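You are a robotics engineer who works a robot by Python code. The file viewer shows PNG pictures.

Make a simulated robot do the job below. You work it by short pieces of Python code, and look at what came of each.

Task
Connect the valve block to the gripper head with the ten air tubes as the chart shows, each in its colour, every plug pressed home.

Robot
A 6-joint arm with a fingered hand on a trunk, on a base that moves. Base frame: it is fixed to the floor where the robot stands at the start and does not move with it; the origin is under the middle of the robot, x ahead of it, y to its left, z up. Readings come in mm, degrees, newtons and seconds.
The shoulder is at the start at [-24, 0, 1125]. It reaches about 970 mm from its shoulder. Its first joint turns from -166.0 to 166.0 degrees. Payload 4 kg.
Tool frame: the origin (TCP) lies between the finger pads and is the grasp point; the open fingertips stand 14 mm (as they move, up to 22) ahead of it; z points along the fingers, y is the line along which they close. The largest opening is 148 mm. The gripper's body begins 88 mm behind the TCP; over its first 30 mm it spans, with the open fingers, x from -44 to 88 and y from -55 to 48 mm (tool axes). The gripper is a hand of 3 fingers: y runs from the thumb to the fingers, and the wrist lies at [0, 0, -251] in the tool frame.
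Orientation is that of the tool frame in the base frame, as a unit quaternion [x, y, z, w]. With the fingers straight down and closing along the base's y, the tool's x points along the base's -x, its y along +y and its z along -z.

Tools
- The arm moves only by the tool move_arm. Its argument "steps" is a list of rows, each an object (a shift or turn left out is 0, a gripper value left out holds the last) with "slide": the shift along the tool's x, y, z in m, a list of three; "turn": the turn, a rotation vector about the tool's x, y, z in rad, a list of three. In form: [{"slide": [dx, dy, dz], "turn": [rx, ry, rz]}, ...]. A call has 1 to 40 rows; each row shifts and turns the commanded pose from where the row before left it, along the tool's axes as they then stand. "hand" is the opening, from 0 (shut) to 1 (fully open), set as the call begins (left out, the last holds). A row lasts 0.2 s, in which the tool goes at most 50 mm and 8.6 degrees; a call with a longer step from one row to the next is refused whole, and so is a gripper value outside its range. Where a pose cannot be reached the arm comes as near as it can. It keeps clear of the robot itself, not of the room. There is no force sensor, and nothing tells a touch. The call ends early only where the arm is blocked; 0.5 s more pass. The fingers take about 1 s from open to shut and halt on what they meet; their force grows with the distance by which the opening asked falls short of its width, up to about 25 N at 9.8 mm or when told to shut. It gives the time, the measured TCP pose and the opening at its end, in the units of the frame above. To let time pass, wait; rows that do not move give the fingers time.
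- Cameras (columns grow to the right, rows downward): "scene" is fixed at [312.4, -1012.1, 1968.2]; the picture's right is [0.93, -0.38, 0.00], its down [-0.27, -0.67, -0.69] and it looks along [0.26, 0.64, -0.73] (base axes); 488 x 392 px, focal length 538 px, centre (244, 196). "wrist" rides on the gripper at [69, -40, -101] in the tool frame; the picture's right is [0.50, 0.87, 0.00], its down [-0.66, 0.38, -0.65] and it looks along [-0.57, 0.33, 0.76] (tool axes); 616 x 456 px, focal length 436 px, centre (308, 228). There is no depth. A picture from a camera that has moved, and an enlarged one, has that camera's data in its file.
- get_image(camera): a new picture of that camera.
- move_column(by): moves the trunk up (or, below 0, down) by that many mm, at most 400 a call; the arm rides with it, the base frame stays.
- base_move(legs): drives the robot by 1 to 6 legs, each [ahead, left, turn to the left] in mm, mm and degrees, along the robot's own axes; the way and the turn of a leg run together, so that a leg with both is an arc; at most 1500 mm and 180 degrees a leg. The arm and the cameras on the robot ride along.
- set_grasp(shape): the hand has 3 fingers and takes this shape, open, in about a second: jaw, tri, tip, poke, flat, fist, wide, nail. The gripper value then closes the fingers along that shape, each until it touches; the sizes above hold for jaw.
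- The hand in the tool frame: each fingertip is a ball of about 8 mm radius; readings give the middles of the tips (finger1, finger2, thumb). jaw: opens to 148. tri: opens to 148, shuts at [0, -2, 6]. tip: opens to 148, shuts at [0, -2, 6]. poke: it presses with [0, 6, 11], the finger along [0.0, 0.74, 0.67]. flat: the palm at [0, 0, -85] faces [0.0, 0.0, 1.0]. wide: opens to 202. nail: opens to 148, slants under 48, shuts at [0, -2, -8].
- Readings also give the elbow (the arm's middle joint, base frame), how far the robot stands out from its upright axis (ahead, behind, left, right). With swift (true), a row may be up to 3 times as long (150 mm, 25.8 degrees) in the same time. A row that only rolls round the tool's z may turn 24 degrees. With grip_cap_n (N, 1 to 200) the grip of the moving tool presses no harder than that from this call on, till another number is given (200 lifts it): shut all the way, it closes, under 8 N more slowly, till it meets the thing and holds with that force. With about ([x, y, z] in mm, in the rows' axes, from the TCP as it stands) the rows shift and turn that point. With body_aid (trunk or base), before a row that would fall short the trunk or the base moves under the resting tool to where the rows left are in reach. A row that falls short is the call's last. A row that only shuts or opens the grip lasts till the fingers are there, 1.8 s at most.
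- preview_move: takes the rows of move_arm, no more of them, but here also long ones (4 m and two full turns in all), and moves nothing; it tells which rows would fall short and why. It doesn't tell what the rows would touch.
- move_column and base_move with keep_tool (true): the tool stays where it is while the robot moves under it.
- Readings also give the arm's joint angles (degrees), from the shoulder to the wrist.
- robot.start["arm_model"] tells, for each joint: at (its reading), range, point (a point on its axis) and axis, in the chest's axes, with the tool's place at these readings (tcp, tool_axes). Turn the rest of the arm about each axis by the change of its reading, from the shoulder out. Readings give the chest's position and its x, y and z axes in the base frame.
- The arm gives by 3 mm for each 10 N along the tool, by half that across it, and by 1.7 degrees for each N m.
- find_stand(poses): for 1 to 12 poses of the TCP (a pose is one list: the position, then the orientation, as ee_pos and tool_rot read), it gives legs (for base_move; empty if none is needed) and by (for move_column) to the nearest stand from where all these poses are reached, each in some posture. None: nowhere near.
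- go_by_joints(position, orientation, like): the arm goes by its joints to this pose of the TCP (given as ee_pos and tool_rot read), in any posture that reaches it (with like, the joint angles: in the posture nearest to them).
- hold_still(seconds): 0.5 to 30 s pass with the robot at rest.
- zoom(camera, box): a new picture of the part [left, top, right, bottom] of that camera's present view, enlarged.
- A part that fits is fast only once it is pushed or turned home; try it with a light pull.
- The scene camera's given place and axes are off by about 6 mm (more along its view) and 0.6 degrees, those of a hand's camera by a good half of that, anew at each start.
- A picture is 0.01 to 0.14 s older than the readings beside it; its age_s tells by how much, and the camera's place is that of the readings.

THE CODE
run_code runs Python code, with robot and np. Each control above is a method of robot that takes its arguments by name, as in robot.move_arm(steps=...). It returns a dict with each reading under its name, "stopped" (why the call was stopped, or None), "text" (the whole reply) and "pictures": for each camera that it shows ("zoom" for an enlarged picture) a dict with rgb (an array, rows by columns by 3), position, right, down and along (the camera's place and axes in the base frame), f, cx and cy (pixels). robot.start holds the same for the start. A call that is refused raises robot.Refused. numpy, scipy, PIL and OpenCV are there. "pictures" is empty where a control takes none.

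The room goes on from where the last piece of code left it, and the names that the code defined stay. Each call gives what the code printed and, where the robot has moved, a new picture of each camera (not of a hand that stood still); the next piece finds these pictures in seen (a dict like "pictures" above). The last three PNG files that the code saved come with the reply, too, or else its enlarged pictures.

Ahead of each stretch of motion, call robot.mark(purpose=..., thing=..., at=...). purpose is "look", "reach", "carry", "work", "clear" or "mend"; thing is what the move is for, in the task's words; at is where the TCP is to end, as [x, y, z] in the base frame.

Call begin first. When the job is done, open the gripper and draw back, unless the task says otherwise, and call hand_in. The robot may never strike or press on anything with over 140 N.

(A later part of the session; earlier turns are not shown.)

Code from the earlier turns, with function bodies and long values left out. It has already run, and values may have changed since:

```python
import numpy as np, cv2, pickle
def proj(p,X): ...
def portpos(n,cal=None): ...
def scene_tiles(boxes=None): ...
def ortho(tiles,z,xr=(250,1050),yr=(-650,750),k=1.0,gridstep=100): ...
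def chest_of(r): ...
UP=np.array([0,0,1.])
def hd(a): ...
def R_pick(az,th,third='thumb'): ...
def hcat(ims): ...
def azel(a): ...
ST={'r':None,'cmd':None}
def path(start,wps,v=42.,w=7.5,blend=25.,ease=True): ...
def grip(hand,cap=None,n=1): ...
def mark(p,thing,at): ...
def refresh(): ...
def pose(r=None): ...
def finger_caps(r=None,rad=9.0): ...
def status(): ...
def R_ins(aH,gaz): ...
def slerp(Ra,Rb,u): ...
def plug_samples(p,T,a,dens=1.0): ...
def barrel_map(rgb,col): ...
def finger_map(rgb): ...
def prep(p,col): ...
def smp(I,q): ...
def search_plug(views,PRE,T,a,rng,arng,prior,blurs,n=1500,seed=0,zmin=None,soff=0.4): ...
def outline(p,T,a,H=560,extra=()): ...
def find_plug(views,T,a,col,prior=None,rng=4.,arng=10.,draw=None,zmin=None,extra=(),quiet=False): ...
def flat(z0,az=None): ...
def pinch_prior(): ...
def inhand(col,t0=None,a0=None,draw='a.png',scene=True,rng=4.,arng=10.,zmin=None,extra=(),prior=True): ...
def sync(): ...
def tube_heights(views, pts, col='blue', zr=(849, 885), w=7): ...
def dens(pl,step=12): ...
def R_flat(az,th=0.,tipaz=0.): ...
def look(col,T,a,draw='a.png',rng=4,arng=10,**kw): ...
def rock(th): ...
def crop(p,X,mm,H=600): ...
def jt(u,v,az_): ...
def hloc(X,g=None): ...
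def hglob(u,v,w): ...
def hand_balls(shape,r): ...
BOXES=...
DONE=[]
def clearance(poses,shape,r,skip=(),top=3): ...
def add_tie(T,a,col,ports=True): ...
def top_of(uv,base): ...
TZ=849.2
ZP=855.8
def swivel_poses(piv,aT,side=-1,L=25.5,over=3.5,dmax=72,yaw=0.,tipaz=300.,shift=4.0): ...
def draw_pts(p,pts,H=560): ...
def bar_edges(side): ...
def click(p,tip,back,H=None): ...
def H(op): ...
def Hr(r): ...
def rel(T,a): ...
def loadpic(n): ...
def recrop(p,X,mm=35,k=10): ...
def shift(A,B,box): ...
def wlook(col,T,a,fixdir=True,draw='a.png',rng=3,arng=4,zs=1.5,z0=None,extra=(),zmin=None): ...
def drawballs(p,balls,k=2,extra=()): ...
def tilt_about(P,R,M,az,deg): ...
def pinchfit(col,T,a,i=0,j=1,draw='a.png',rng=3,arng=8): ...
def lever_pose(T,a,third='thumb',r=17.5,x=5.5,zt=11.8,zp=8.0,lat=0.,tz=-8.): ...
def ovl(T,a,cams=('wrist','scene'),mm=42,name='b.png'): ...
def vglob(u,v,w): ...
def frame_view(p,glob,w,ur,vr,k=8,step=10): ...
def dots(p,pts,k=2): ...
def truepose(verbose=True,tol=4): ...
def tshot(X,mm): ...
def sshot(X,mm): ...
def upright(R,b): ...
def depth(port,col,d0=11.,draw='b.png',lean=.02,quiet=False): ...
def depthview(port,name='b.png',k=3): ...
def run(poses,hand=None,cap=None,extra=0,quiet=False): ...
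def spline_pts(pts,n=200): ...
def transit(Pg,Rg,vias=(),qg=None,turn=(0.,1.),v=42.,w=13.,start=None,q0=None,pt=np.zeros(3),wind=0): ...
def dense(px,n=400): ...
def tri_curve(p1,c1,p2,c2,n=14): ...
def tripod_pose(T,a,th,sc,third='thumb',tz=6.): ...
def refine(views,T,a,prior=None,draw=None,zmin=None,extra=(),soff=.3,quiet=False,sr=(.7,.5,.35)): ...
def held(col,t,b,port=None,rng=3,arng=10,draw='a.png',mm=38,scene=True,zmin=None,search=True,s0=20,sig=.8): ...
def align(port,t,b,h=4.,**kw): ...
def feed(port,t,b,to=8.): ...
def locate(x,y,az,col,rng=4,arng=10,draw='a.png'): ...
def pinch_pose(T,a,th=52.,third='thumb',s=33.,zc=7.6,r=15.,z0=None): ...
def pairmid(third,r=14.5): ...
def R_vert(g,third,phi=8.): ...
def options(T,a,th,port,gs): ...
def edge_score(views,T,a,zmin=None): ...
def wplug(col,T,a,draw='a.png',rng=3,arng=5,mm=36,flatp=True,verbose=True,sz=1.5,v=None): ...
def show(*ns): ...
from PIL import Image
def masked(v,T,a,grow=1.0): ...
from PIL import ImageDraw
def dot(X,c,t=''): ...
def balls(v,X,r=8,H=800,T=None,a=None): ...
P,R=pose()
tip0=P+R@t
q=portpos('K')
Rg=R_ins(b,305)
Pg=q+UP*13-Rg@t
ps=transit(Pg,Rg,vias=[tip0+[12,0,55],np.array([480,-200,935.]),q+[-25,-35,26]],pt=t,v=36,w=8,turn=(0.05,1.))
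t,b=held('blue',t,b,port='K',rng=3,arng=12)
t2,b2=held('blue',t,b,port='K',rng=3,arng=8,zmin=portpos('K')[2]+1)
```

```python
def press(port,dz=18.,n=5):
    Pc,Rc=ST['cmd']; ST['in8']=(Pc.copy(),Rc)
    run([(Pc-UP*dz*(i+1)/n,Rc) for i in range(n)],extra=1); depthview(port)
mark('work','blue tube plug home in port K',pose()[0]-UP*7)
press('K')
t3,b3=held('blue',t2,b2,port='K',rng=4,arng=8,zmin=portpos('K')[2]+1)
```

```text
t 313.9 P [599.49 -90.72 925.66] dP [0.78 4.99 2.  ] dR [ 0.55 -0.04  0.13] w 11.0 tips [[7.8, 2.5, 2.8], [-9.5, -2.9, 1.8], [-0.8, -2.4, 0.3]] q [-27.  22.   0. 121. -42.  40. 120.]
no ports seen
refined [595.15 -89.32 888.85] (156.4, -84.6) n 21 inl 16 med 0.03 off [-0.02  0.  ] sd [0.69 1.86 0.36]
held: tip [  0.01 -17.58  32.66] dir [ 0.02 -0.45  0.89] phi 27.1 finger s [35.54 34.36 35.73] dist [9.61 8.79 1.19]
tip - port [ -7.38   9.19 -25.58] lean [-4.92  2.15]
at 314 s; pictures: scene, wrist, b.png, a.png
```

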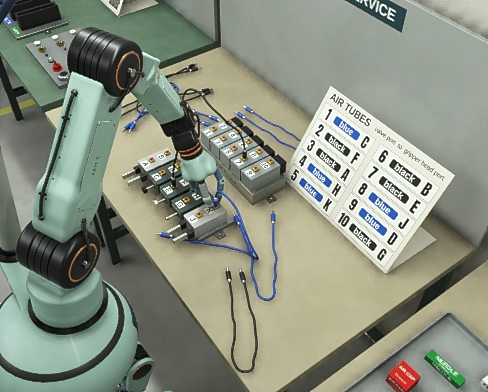

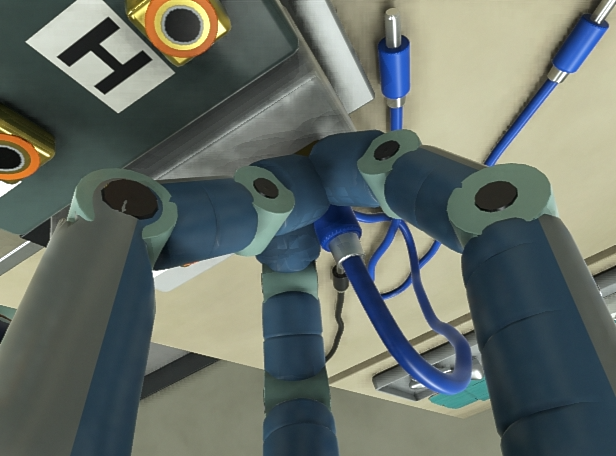

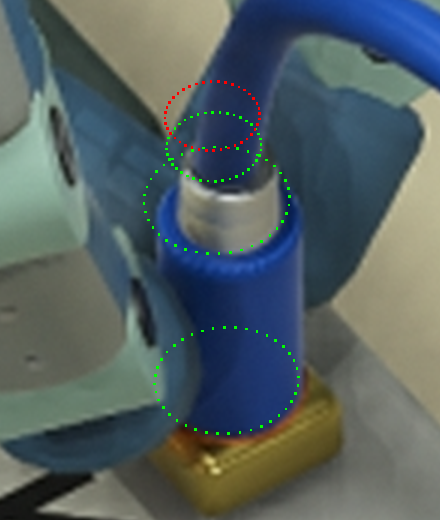

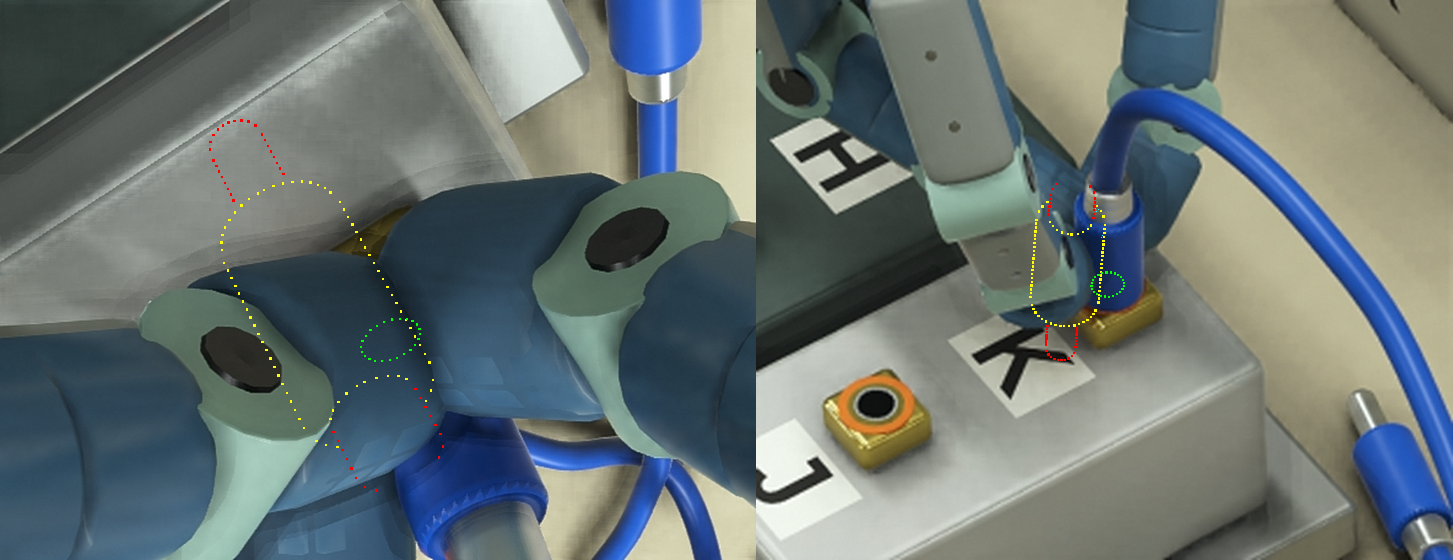

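```python
q=portpos('K'); Pc,Rc=ST['cmd']
Rg,bg=R_vert(305,'thumb',8.); Pg=q+UP*19.5-Rg@[0,0,6]
mark('mend','blue tube plug in port K: grip anew for the pull test',Pg)
ps=[(Pc+UP*3+hd(125)*4,Rc)]; ps+=path(ps[0],[(Pg,Rg)],v=6,w=6)
print(clearance(ps,'jaw',19.5))
run(ps,hand=Hr(19.5),cap=200)
depthview('K'); print(depth('K','blue',13.5,draw='c.png',lean=.1)); truepose(); rel(q-UP*14,-UP+hd(305)*1e-3)
```

```text
[('mod', (-3.0, 'th0', 0)), ('plate', (43.0, 'th0', 0)), ('plugE', (50.6, 'th2', 0))]
t 315.4 P [601.66 -98.87 939.61] dP [-0.4  -1.04 -0.26] dR [0.33 0.07 0.03] w 21.8 tips [[17.4, 10.4, 6.2], [-17.3, 10.4, 5.7], [-0.1, -19.0, 6.1]] q [-18.  18.   0. 121. -18.  35. 100.]
depth K 10.56 lean [1.66 8.82]
10.560355195966963
ports ['G'] shift [ 0.05  0.25 -0.11] rot [ 0.01 -0.   -0.  ] res 0.0
f1: s 34.3 lat 16.7 up 10.7 z 85.6 | f2: s 34.8 lat -18.0 up 10.7 z 86.0 | th: s 30.5 lat -0.8 up -18.4 z 81.7 r [20.3 20.2 19. ] tz [6.2 5.7 6.1]
at 315 s; pictures: scene, wrist, b.png, c.png
```

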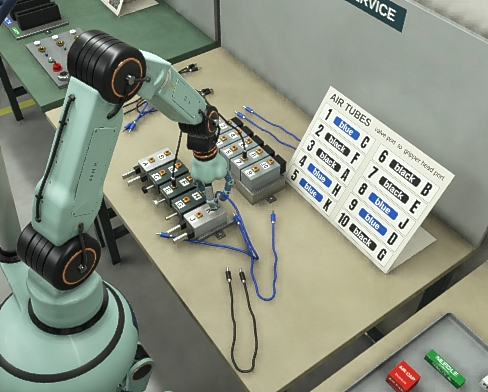

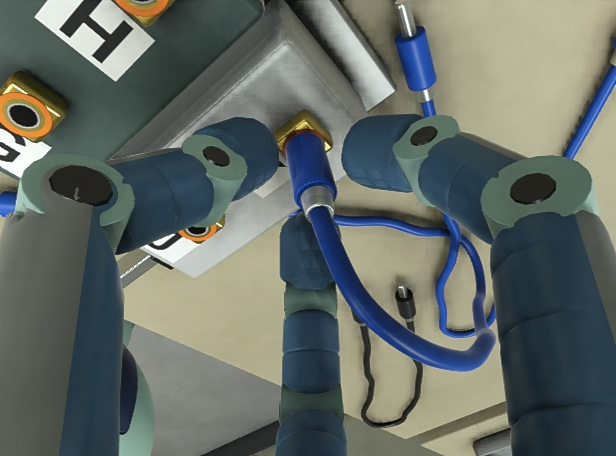

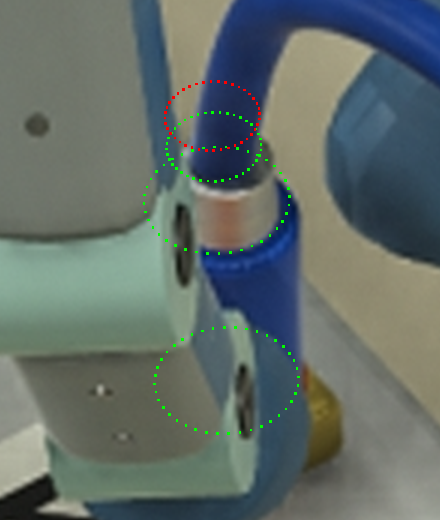

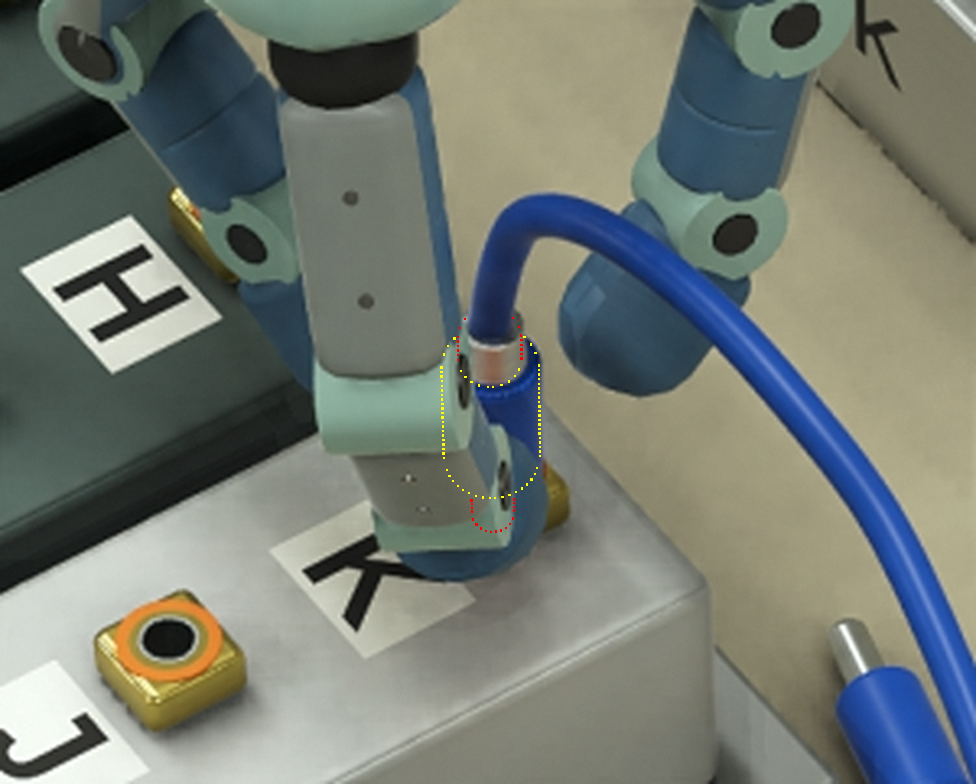

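```python
mark('work','blue tube plug in port K: light pull',pose()[0]+UP*4)
grip(0,cap=15,n=2)
Pc,Rc=ST['cmd']
run([(Pc+UP*2.5,Rc),(Pc+UP*5,Rc)],extra=1)
depthview('K'); P,R=truepose()
v=tshot(q+UP*14,35); outline(v,q-UP*14,-UP,H=700).save('a.png')
```

```text
t 317.0 P [601.36 -97.85 938.01] dP [-0.69 -0.02 -1.86] dR [ 0.32  0.05 -0.05] w 7.8 tips [[11.5, 5.3, 5.2], [-9.7, 5.9, 6.1], [0.2, -11.1, 4.7]] q [-18.  18.   0. 121. -18.  35. 100.]
t 317.7 P [601.15 -97.94 939.51] dP [-0.91 -0.11 -5.36] dR [ 0.32  0.04 -0.08] w 7.8 tips [[11.5, 5.3, 5.2], [-9.9, 5.0, 5.2], [0.2, -11.1, 4.7]] q [-18.  18.   0. 120. -17.  35. 100.]
ports ['G'] shift [-0.06 -0.96  0.31] rot [-0.03  0.01  0.02] res 0.01
at 318 s; pictures: scene, wrist, b.png, a.png
```

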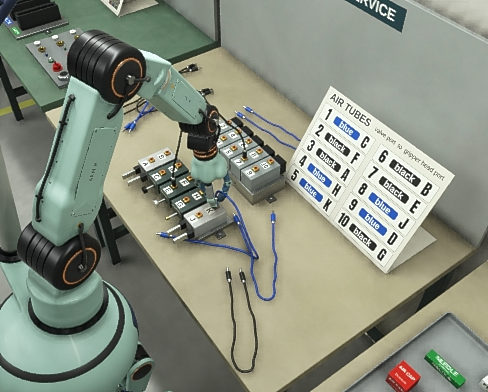

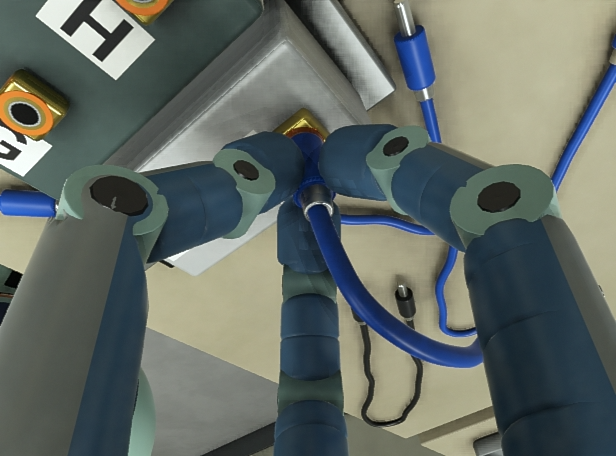

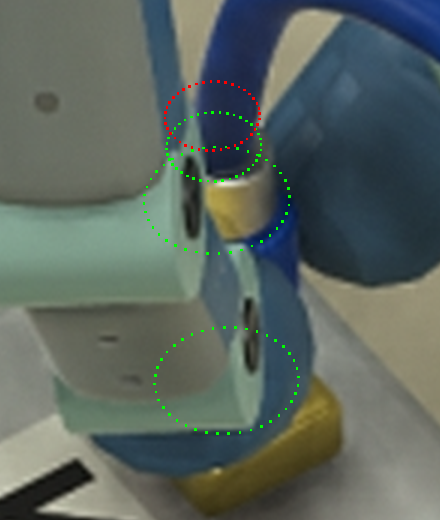

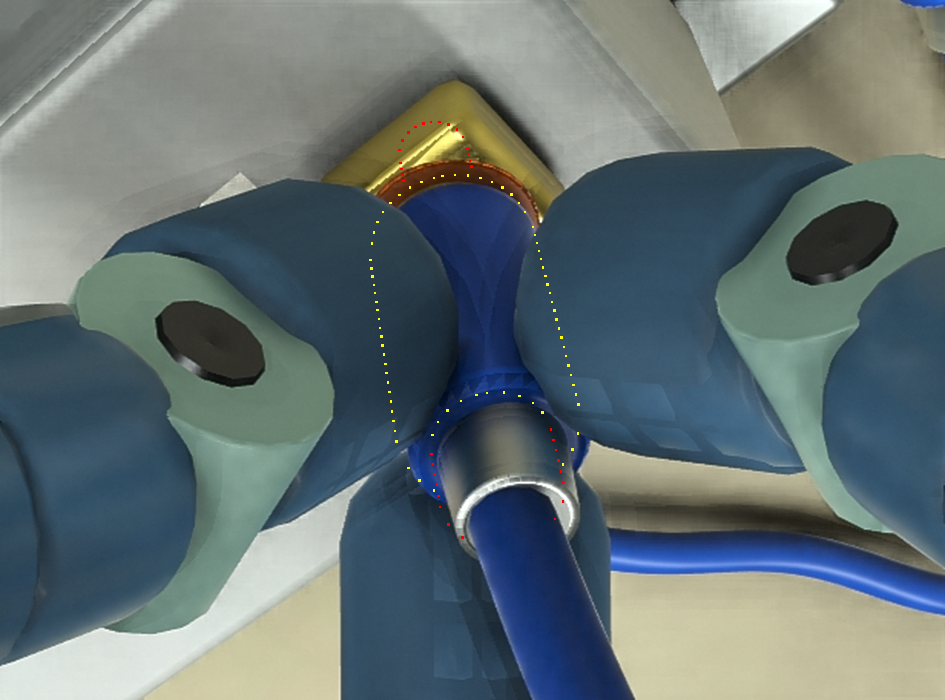

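```python
DONE.append('K')
tiles=scene_tiles([[140,180,262,278],[190,170,312,268],[190,250,312,348]])
ortho(tiles,ZP,(380,820),(-440,-30),2.2,50).save('a.png')
z=sshot(np.array([480,-130,ZP+10]),85); Image.fromarray(z['rgb']).resize((1220,980),Image.LANCZOS).save('b.png')
Image.fromarray(tiles[1]['rgb']).resize((1220,980),Image.LANCZOS).save('c.png')
```

```text
at 318 s; pictures: a.png, b.png, c.png
```

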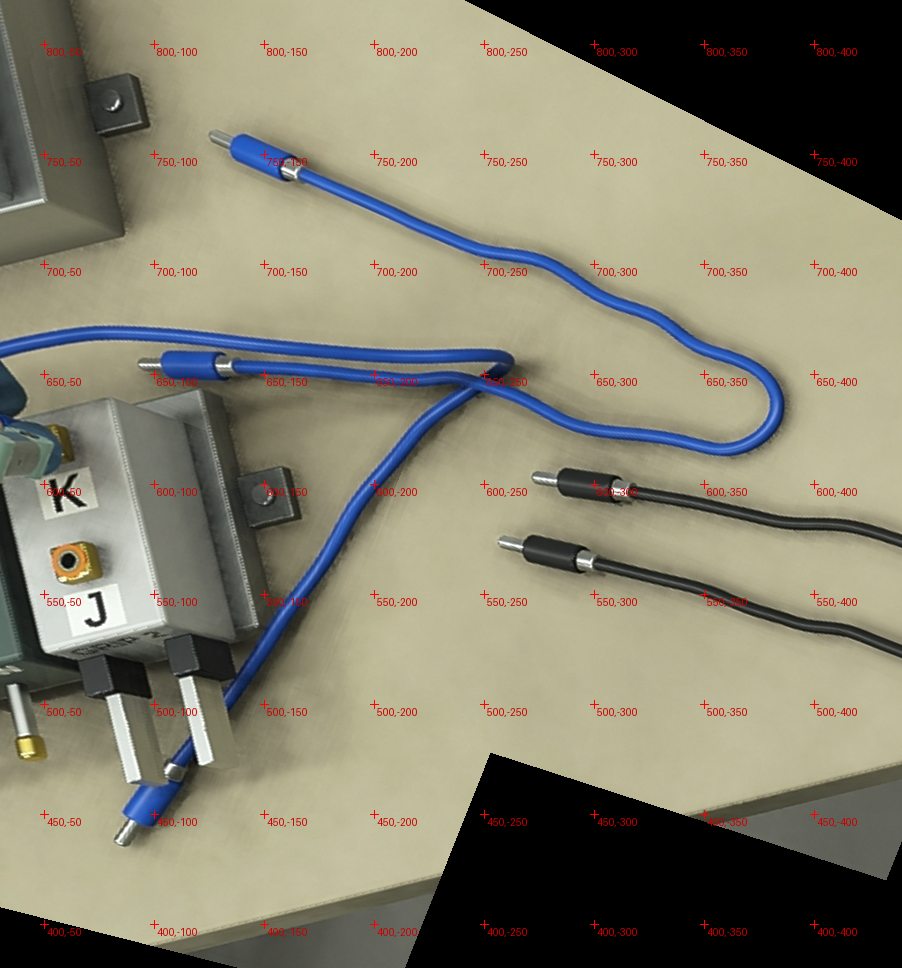

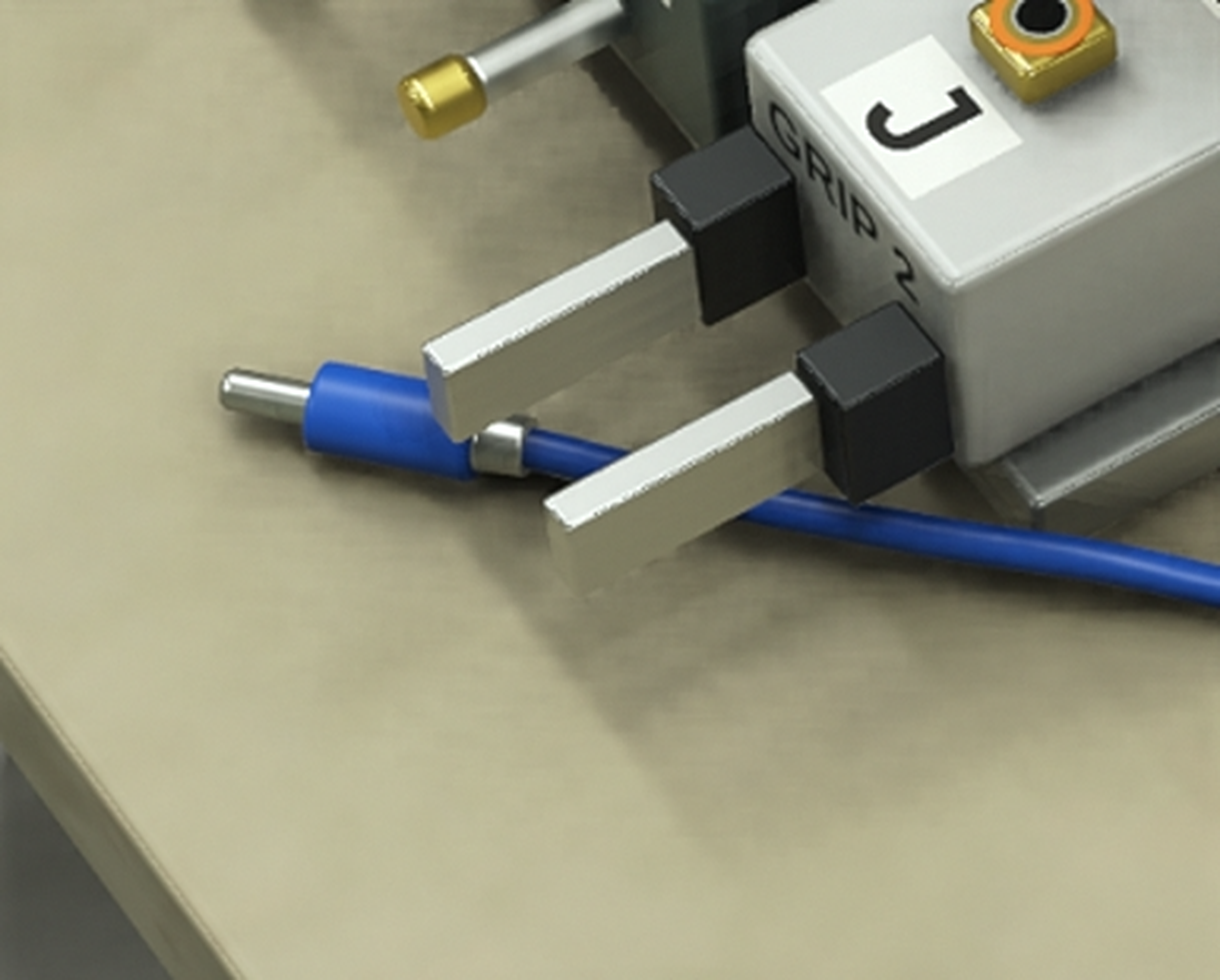

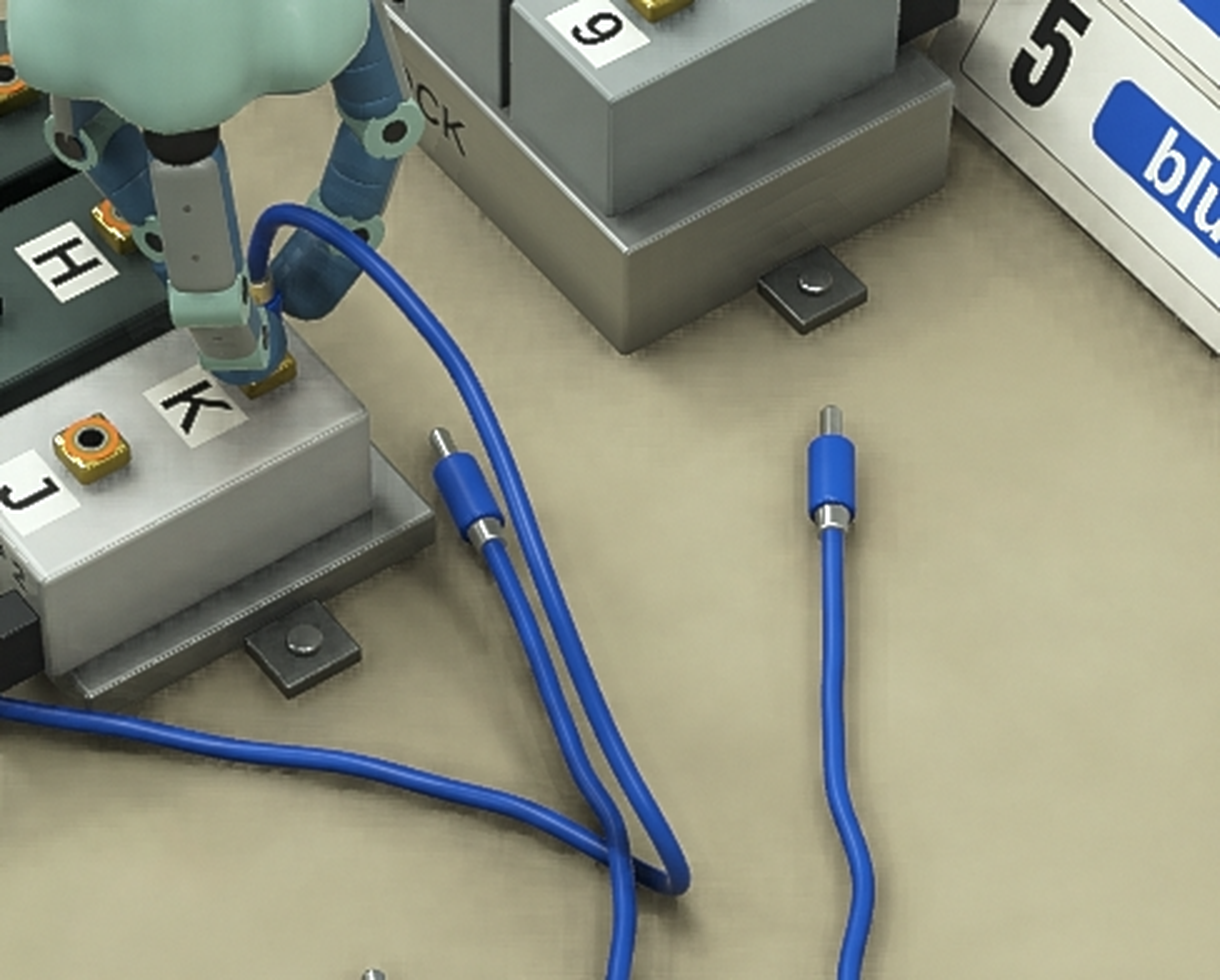

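```python
def release(port,g,dz=8.,end=None,r=21,up=70.,side=38.):
    Pc,Rc=ST['cmd']
    run([(Pc-UP*dz*.5,Rc),(Pc-UP*dz,Rc)],quiet=True)
    P1=Pc-UP*(dz-3); e=hd(g+180)
    mark('clear','plug in port '+port,P1+UP*up+e*side)
    ps=[(P1,Rc),(P1+UP*5,Rc),(P1+UP*17+e*side*.12,Rc),(P1+UP*(up*.52)+e*side*.45,Rc),(P1+UP*up*.84+e*side*.83,Rc),(P1+UP*up+e*side,Rc)]
    run(ps,hand=Hr(r),cap=200)
mark('work','blue tube plug in port K',pose()[0]-UP*2)
release('K',305,up=60,side=38)
tiles=scene_tiles([[140,180,262,278],[190,170,312,268],[190,250,312,348]])
ortho(tiles,ZP,(380,820),(-440,-30),2.2,50).save('a.png')
Image.fromarray(tiles[1]['rgb']).resize((1220,980),Image.LANCZOS).save('c.png'); depthview('K')
```

```text
t 320.0 P [579.83 -66.82 998.42] dP [-0.43 -0.12 -1.45] dR [ 0.33 -0.12 -0.07] w 28.1 tips [[19.1, 10.7, 5.9], [-18.0, 11.1, 5.8], [0.3, -21.0, 5.0]] q [-24.  11.   0. 118. -15.  45. 103.]
at 320 s; pictures: scene, wrist, a.png, c.png, b.png
```

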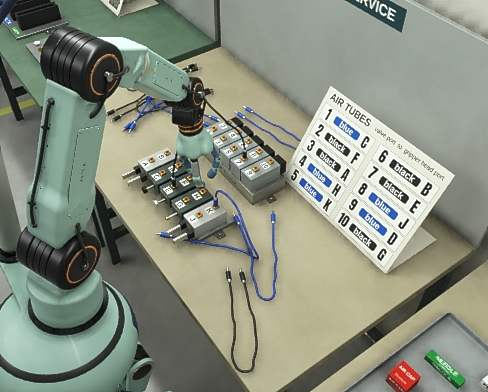

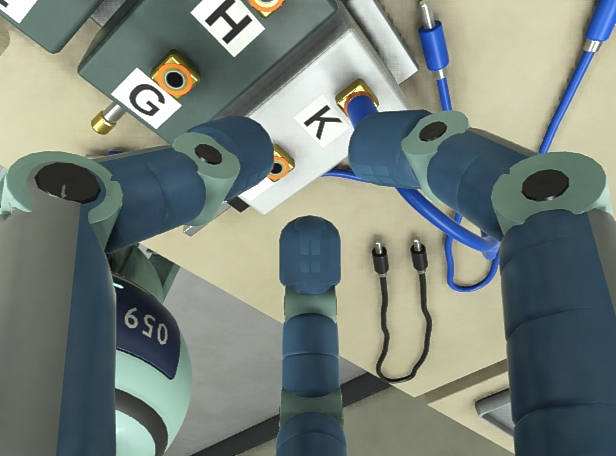

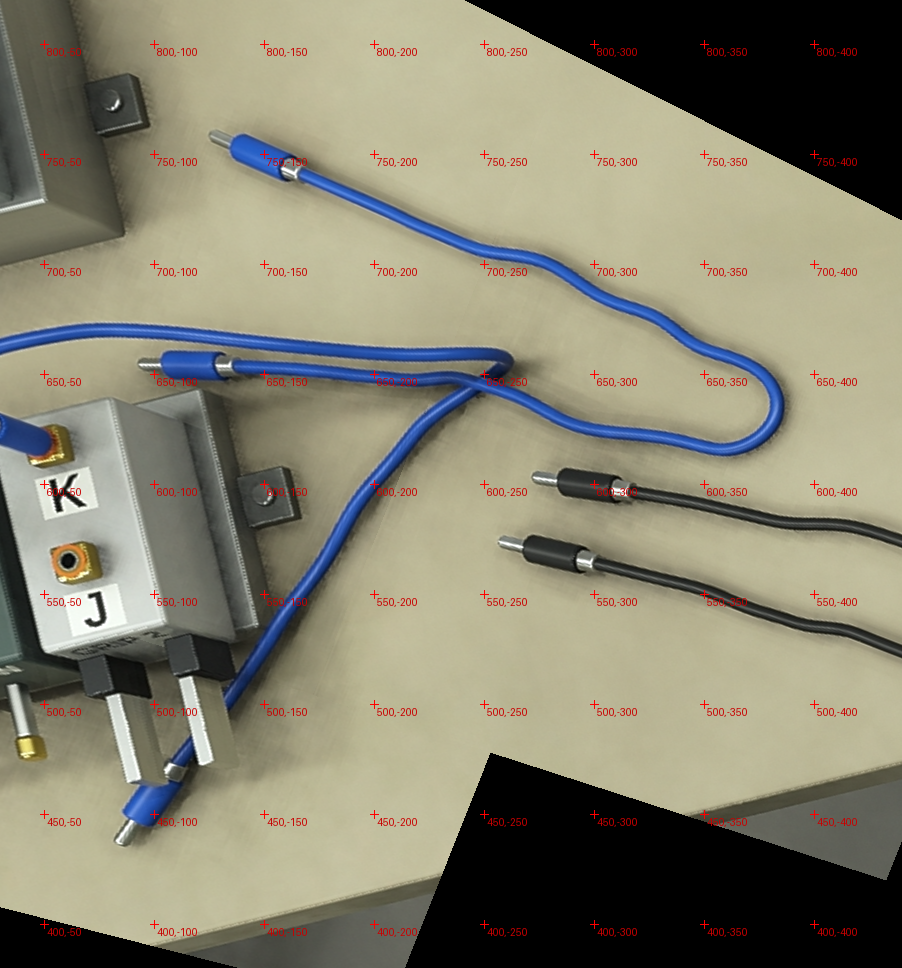

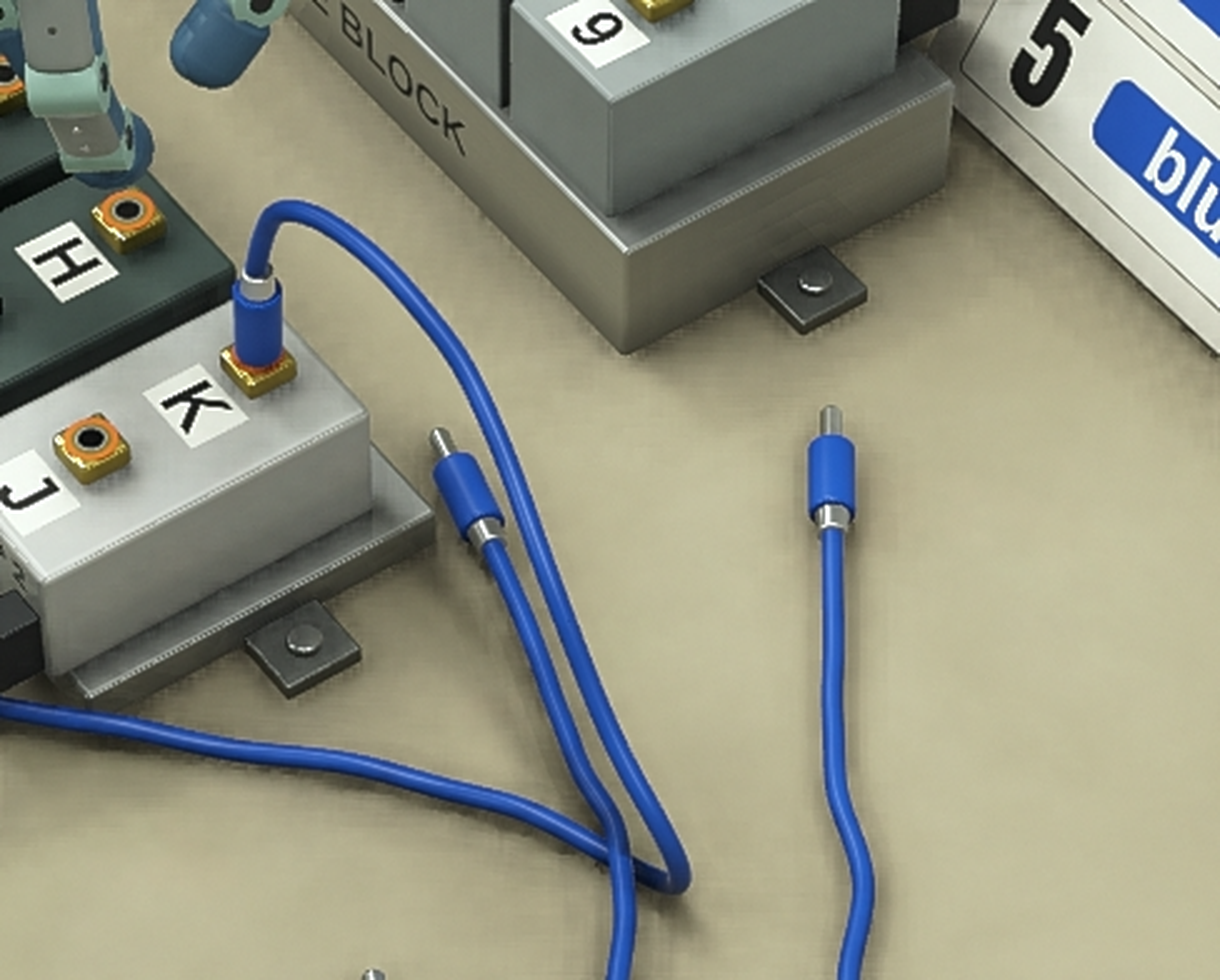

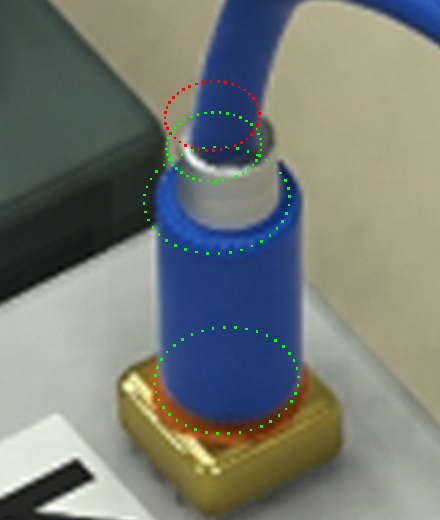

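```python
ims=[depthview(n,None) for n in ('K','E','7')]
hcat(ims).save('a.png')
for n,c in (('K','blue'),('E','black'),('7','black')): depth(n,c,13,draw=None,lean=.06)
truepose(); v=tshot(portpos('K')+UP*10,25); outline(v,portpos('K')-UP*14,-UP,H=700).save('b.png')
```

```text
depth K 12.02 lean [-0.76  3.5 ]
depth E 12.92 lean [0.85 3.18]
depth 7 12.7 lean [1.35 4.26]
ports ['G'] shift [-0.28 -0.15  0.16] rot [-0.01  0.01 -0.  ] res 0.01
at 320 s; pictures: a.png, b.png
```

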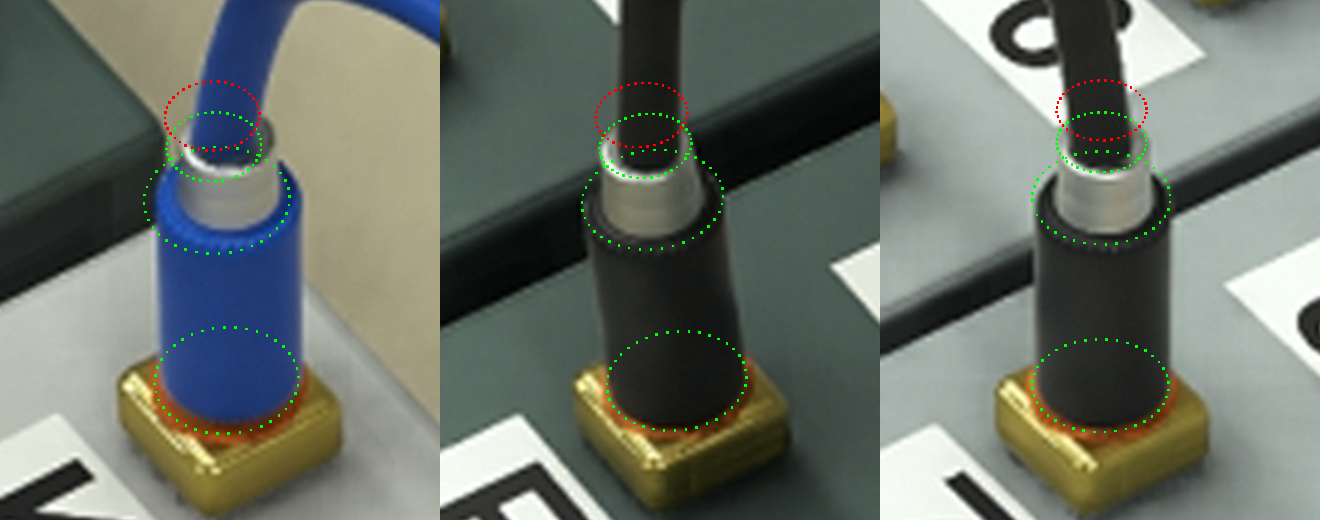

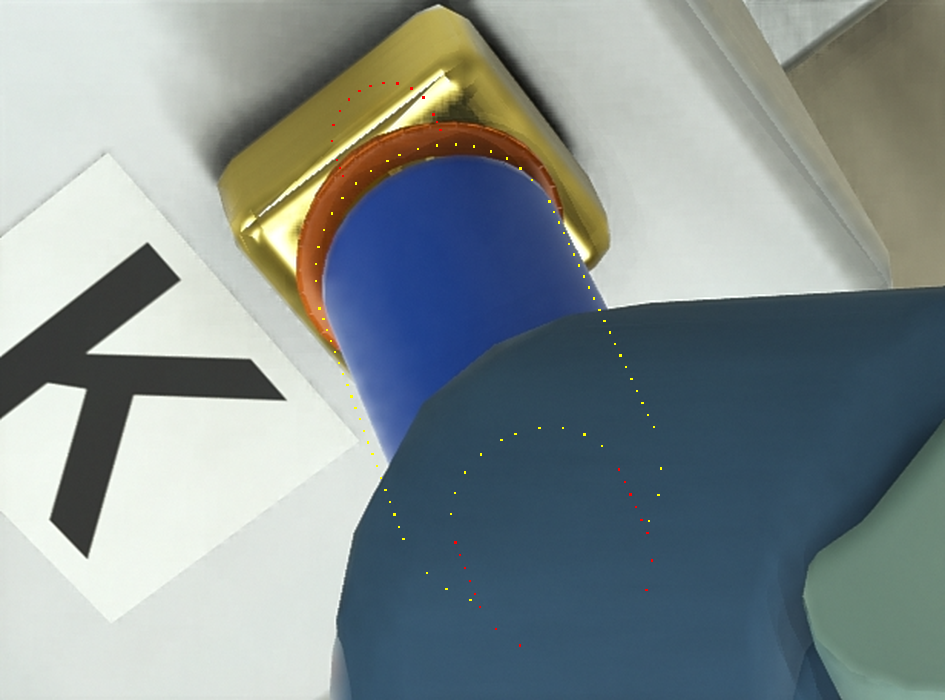

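```python
ST['cmd']=pose(); q=portpos('K'); e=hd(125)
Rg,bg=R_vert(305,'thumb',4.); Pg=q+UP*29.5-Rg@[0,0,5]+hd(305)*.8
mark('mend','blue tube plug in port K: press it fully home',Pg-UP*3)
ps=[(Pg+UP*40+e*30,Rg),(Pg+UP*25+e*16,Rg),(Pg+UP*11+e*4,Rg),(Pg+UP*3,Rg),(Pg,Rg)]
run(ps,hand=Hr(19))
grip(0,cap=15,n=2)
v1=depthview('K',None)
Pc,Rc=ST['cmd']; run([(Pc-UP*dz,Rc) for dz in (4,8,11)],extra=1)
v2=depthview('K',None)
hcat([v1,v2]).save('a.png')
truepose(); v=tshot(q+UP*14,30); outline(v,q-UP*14,-UP,H=700).save('b.png')
```

```text
t 321.3 P [ 603.17 -100.42  947.06] dP [ 0.37 -1.54 -1.86] dR [ 0.03  0.51 -0.03] w 22.2 tips [[17.0, 9.2, 6.0], [-16.4, 10.1, 5.6], [0.6, -19.0, 6.5]] q [-15.  17.   0. 119. -10.  37.  91.]
t 322.7 P [ 602.93 -100.2   947.42] dP [ 0.14 -1.32 -1.49] dR [ 0.05  0.47 -0.03] w 6.8 tips [[9.1, 5.6, 6.0], [-9.9, 6.2, 5.0], [-0.6, -11.9, 6.4]] q [-15.  17.   0. 119. -10.  37.  91.]
t 323.6 P [602.99 -99.65 944.19] dP [ 0.19 -0.77  6.28] dR [0.2  0.06 0.01] w 8.9 tips [[8.9, 5.7, 5.0], [-10.2, 5.7, 4.5], [0.6, -10.7, 6.4]] q [-15.  18.   0. 120. -10.  36.  91.]
ports ['G'] shift [-0.21  0.59  0.01] rot [ 0.02  0.01 -0.01] res 0.01
at 324 s; pictures: scene, wrist, a.png, b.png
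```

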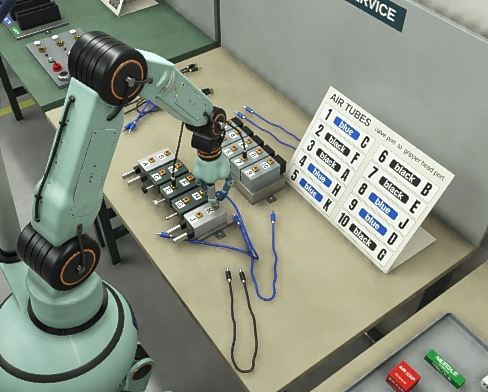

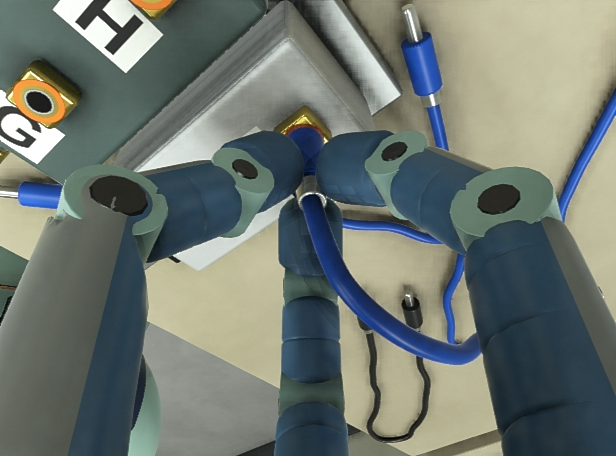

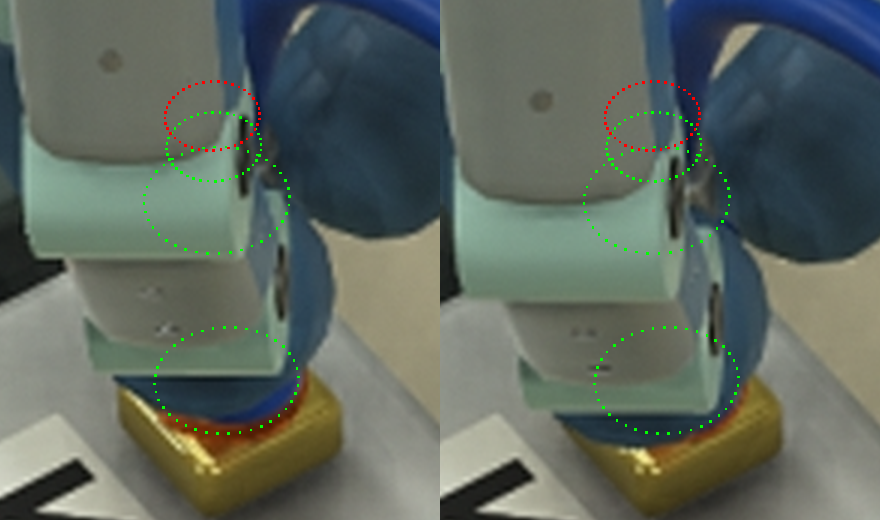

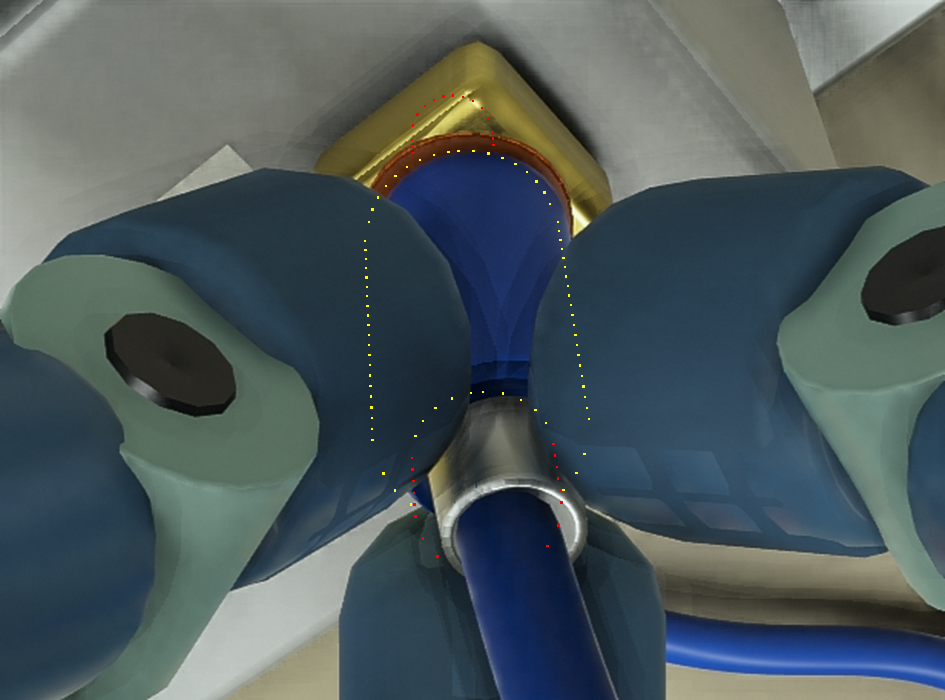

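```python
T,a=locate(437,-83,147,'blue',rng=5,draw='a.png'); az0=azel(a)[0]; print(hloc(T),hloc(T-a*45),az0)
res=[]; ch=chest_of(ST['r'])
for s in (17,20,23):
  for th in (22,30,40,50):
    for rev in (0,1):
      for dy in (-12,0,12):
        for third in ('thumb','f1'):
            R_=R_pick(az0+dy+180*rev,th,third); M=T-a*s; M[2]=TZ+8; P_=M-R_@pairmid(third,18.5)
            c=[x for x in clearance([(P_,R_)],'jaw',18.5,top=4) if x[0]!='table'][0]
            res.append((c[1][0],s,th,rev,dy,third,c))
res.sort(key=lambda x:-x[0])
for r_ in res[:6]: print(r_)
for r_ in [x for x in res if x[3]==0][:8]: print(r_)
z=sshot(hglob(-95,-80,20),50); im=Image.fromarray(z['rgb']).resize((976,784),Image.LANCZOS); d=ImageDraw.Draw(im)
for k_,nm,u,v_,w_ in BOXES:
    if nm in('bar','knobs'):
        for uu in u:
            for vv in v_:
                for ww in w_:
                    x,y=proj(z,hglob(uu,vv,ww))*2; d.ellipse([x-3,y-3,x+3,y+3],fill=(255,0,0))
im.save('b.png')
```

```text
refined [436.5  -84.33 855.78] (143.9, -0.1) n 161 inl 114 med 0.109 off [0. 0.] sd [0.03 0.05 0.03]
[-132.    -75.05    6.58] [-102.94 -109.41    6.58] 143.9
(-0.5, 17, 50, 1, 12, 'thumb', ('bar', (-0.5, 'th0', 0)))
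(-0.5, 17, 50, 1, 12, 'f1', ('bar', (-0.5, 'f10', 0)))
(-1.6, 17, 22, 0, 0, 'thumb', ('mod', (-1.6, 'f12', 0)))
(-1.6, 17, 22, 0, 0, 'f1', ('mod', (-1.6, 'f22', 0)))
(-2.8, 17, 40, 1, 12, 'thumb', ('bar', (-2.8, 'th0', 0)))
(-2.8, 17, 40, 1, 12, 'f1', ('bar', (-2.8, 'f10', 0)))
(-1.6, 17, 22, 0, 0, 'thumb', ('mod', (-1.6, 'f12', 0)))
(-1.6, 17, 22, 0, 0, 'f1', ('mod', (-1.6, 'f22', 0)))
(-3.5, 20, 22, 0, 0, 'thumb', ('mod', (-3.5, 'f12', 0)))
(-3.5, 20, 22, 0, 0, 'f1', ('mod', (-3.5, 'f22', 0)))
(-4.3, 17, 22, 0, -12, 'thumb', ('carrier', (-4.3, 'f12', 0)))
(-4.3, 17, 22, 0, -12, 'f1', ('carrier', (-4.3, 'f22', 0)))
(-4.9, 17, 30, 0, 0, 'thumb', ('mod', (-4.9, 'f12', 0)))
(-4.9, 17, 30, 0, 0, 'f1', ('mod', (-4.9, 'f22', 0)))
at 324 s; pictures: a.png, b.png
```

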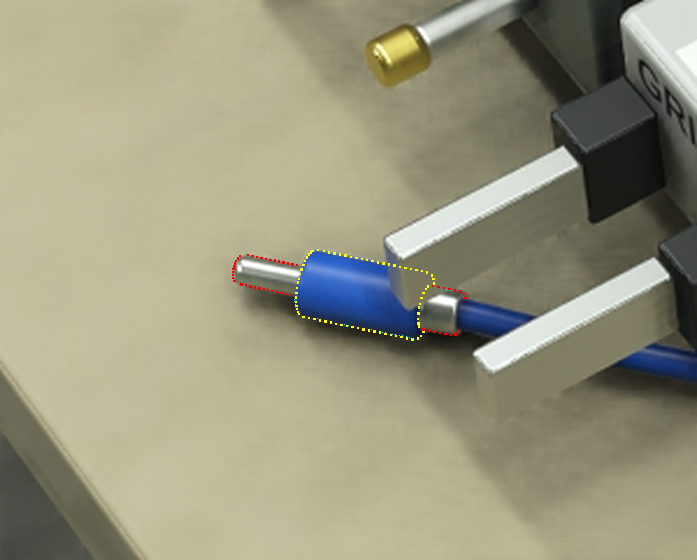

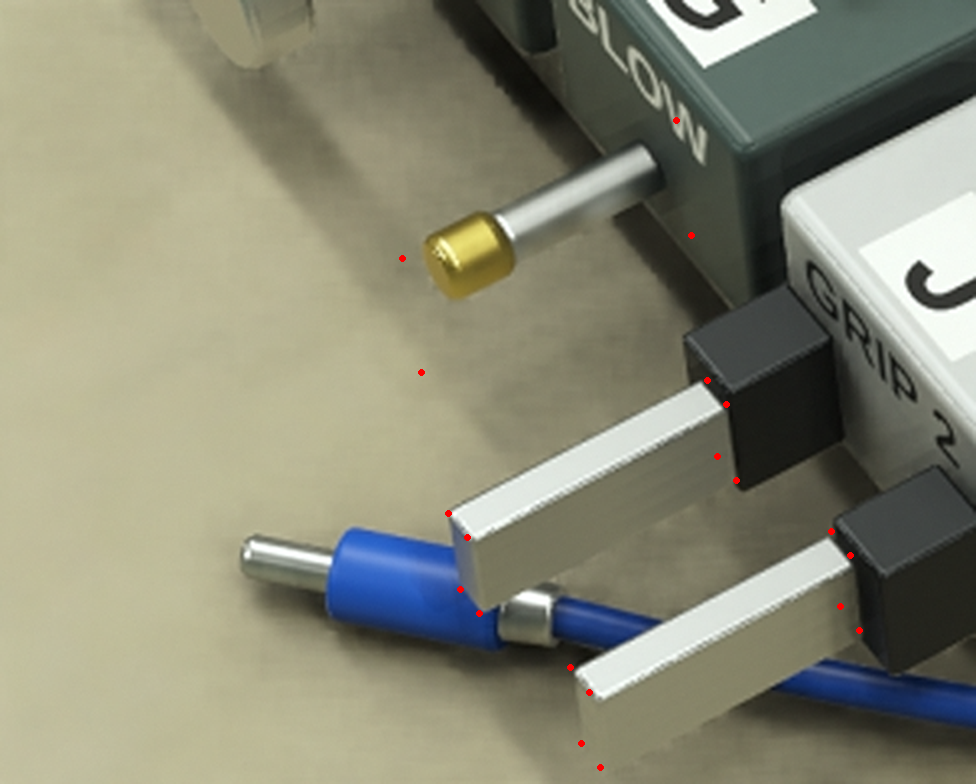

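```python
res=[]
for s in (8,16,17.5):
  for th in (10,14,17,20,23):
      for dy in (-15,-10,-5,0,5,10,15):
            r_=15.5 if s<10 else 18.3
            R_=R_pick(az0+dy,th,'thumb'); M=T-a*s; M[2]=TZ+8; P_=M-R_@pairmid('thumb',r_)
            c=[x for x in clearance([(P_,R_)],'jaw',r_,top=5) if x[0]!='table'][:3]
            res.append((c[0][1][0],s,th,dy,c))
for s in (8,16,17.5):
    for r_ in sorted([x for x in res if x[1]==s],key=lambda x:-x[0])[:4]: print(r_)
```

```text
(-0.1, 8, 20, -15, [('knobs', (-0.1, 'f10', 0)), ('carrier', (0.0, 'f12', 0)), ('mod', (7.3, 'f12', 0))])
(-0.6, 8, 17, -15, [('knobs', (-0.6, 'f10', 0)), ('carrier', (2.3, 'f12', 0)), ('mod', (8.2, 'f12', 0))])
(-1.1, 8, 14, -15, [('knobs', (-1.1, 'f10', 0)), ('carrier', (4.8, 'f12', 0)), ('mod', (9.1, 'f12', 0))])
(-1.7, 8, 10, -15, [('knobs', (-1.7, 'f10', 0)), ('carrier', (8.1, 'f12', 0)), ('mod', (10.3, 'f12', 0))])
(2.2, 16, 10, -15, [('knobs', (2.2, 'f10', 0)), ('carrier', (2.8, 'f11', 0)), ('mod', (3.7, 'f12', 0))])
(1.1, 16, 17, -10, [('mod', (1.1, 'f12', 0)), ('knobs', (1.2, 'f10', 0)), ('carrier', (1.6, 'f12', 0))])
(0.8, 16, 14, -10, [('knobs', (0.8, 'f10', 0)), ('mod', (2.1, 'f12', 0)), ('carrier', (3.8, 'f12', 0))])
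(0.2, 16, 10, -10, [('knobs', (0.2, 'f10', 0)), ('mod', (3.6, 'f12', 0)), ('carrier', (6.6, 'f11', 0))])
(1.6, 17.5, 10, -15, [('carrier', (1.6, 'f11', 0)), ('mod', (2.7, 'f12', 0)), ('knobs', (3.3, 'f10', 0))])
(1.3, 17.5, 10, -10, [('knobs', (1.3, 'f10', 0)), ('mod', (2.7, 'f12', 0)), ('carrier', (5.3, 'f11', 0))])
(1.2, 17.5, 14, -10, [('mod', (1.2, 'f12', 0)), ('knobs', (1.9, 'f10', 0)), ('carrier', (2.8, 'f12', 0))])
(0.1, 17.5, 17, -10, [('mod', (0.1, 'f12', 0)), ('carrier', (0.6, 'f12', 0)), ('knobs', (2.3, 'f10', 0))])
at 324 s; pictures: none, as the robot has not moved
```

```python
for i,bx in enumerate(BOXES):
    if bx[1]=='knobs': BOXES[i]=('H','knobs',(-100,-57),(-25,76),(18,42))
BOXES.append(('H','nozzle',(-97,-57),(-69,-59),(25,35)))
def leave(port,g,unload=5.,up=48.,side=28.,az=None):
    """poses that take the opened hand off a plug that is home"""
    Pc,Rc=ST['cmd']; P1=Pc+UP*unload; e=hd(g+180 if az is None else az)
    return [(Pc+UP*unload*.6,Rc),(P1+UP*2,Rc),(P1+UP*12+e*side*.12,Rc),(P1+UP*(up*.6)+e*side*.5,Rc),(P1+UP*up+e*side,Rc)]
Rg=R_pick(az0-9,16.5,'thumb'); M=T-a*18; M[2]=TZ+8; Pg=M-Rg@pairmid('thumb',16)
Ph=Pg+UP*16+hd(185)*7
p1=leave('K',305,unload=6,up=38,side=27,az=150)
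p2=transit(Ph,Rg,vias=[np.array([520,-96,985.]),Ph+UP*45+hd(185)*2],start=p1[-1],v=36)
print(clearance(p1+p2,'jaw',18.5,skip=('K',),top=4)); print(clearance([(Ph,Rg),((Ph+Pg)/2,Rg),(Pg,Rg)],'jaw',18.5,top=5))
mark('reach','other plug of the blue tube 5-K',Pg)
run(p1+p2,hand=Hr(18.7),cap=200,extra=1)
depthview('K')
Tw,aw=wplug('blue',T,a)
```

```text
transit rows 8 roll -10.0 end [-14.  18.   0. 143.  40.  22.  34.] min [-19.   6.   0. 120. -10.  22.  34.] max [-14.  18.   0. 143.  40.  40.  93.] step 15.0
[('nozzle', (4.2, 'f10', 12)), ('mod', (7.3, 'f12', 12)), ('carrier', (9.2, 'f11', 12)), ('table', (13.1, 'f10', 12))]
[('table', (-2.9, 'f10', 2)), ('mod', (-0.8, 'f12', 2)), ('carrier', (0.4, 'f12', 2)), ('nozzle', (3.9, 'f10', 1)), ('bar', (8.1, 'f11', 2))]
t 326.8 P [438.19 -94.17 881.61] dP [-1.52 -2.98  1.05] dR [-0.29  0.18 -0.03] w 21.4 tips [[15.5, 9.4, 6.0], [-16.0, 8.6, 5.9], [0.8, -18.9, 6.8]] q [-15.  18.   0. 142.  39.  22.  36.]
[(21.3, 1.3), (21.2, 1.3), (21.0, -0.1), (21.0, -0.1), (20.6, -0.2)]
plug [436.96 -86.27 857.23] (144.5, 0.4) offset [ 0.61 -1.72  1.28]
f1: s 15.3 lat -8.3 up 16.0 z 23.9 | f2: s 9.3 lat 22.6 up 16.4 z 24.4 | th: s -14.2 lat 1.6 up 23.1 z 31.2 r [18.1 18.2 18.9] tz [6.  5.9 6.8]
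at 327 s; pictures: scene, wrist, b.png, a.png
```

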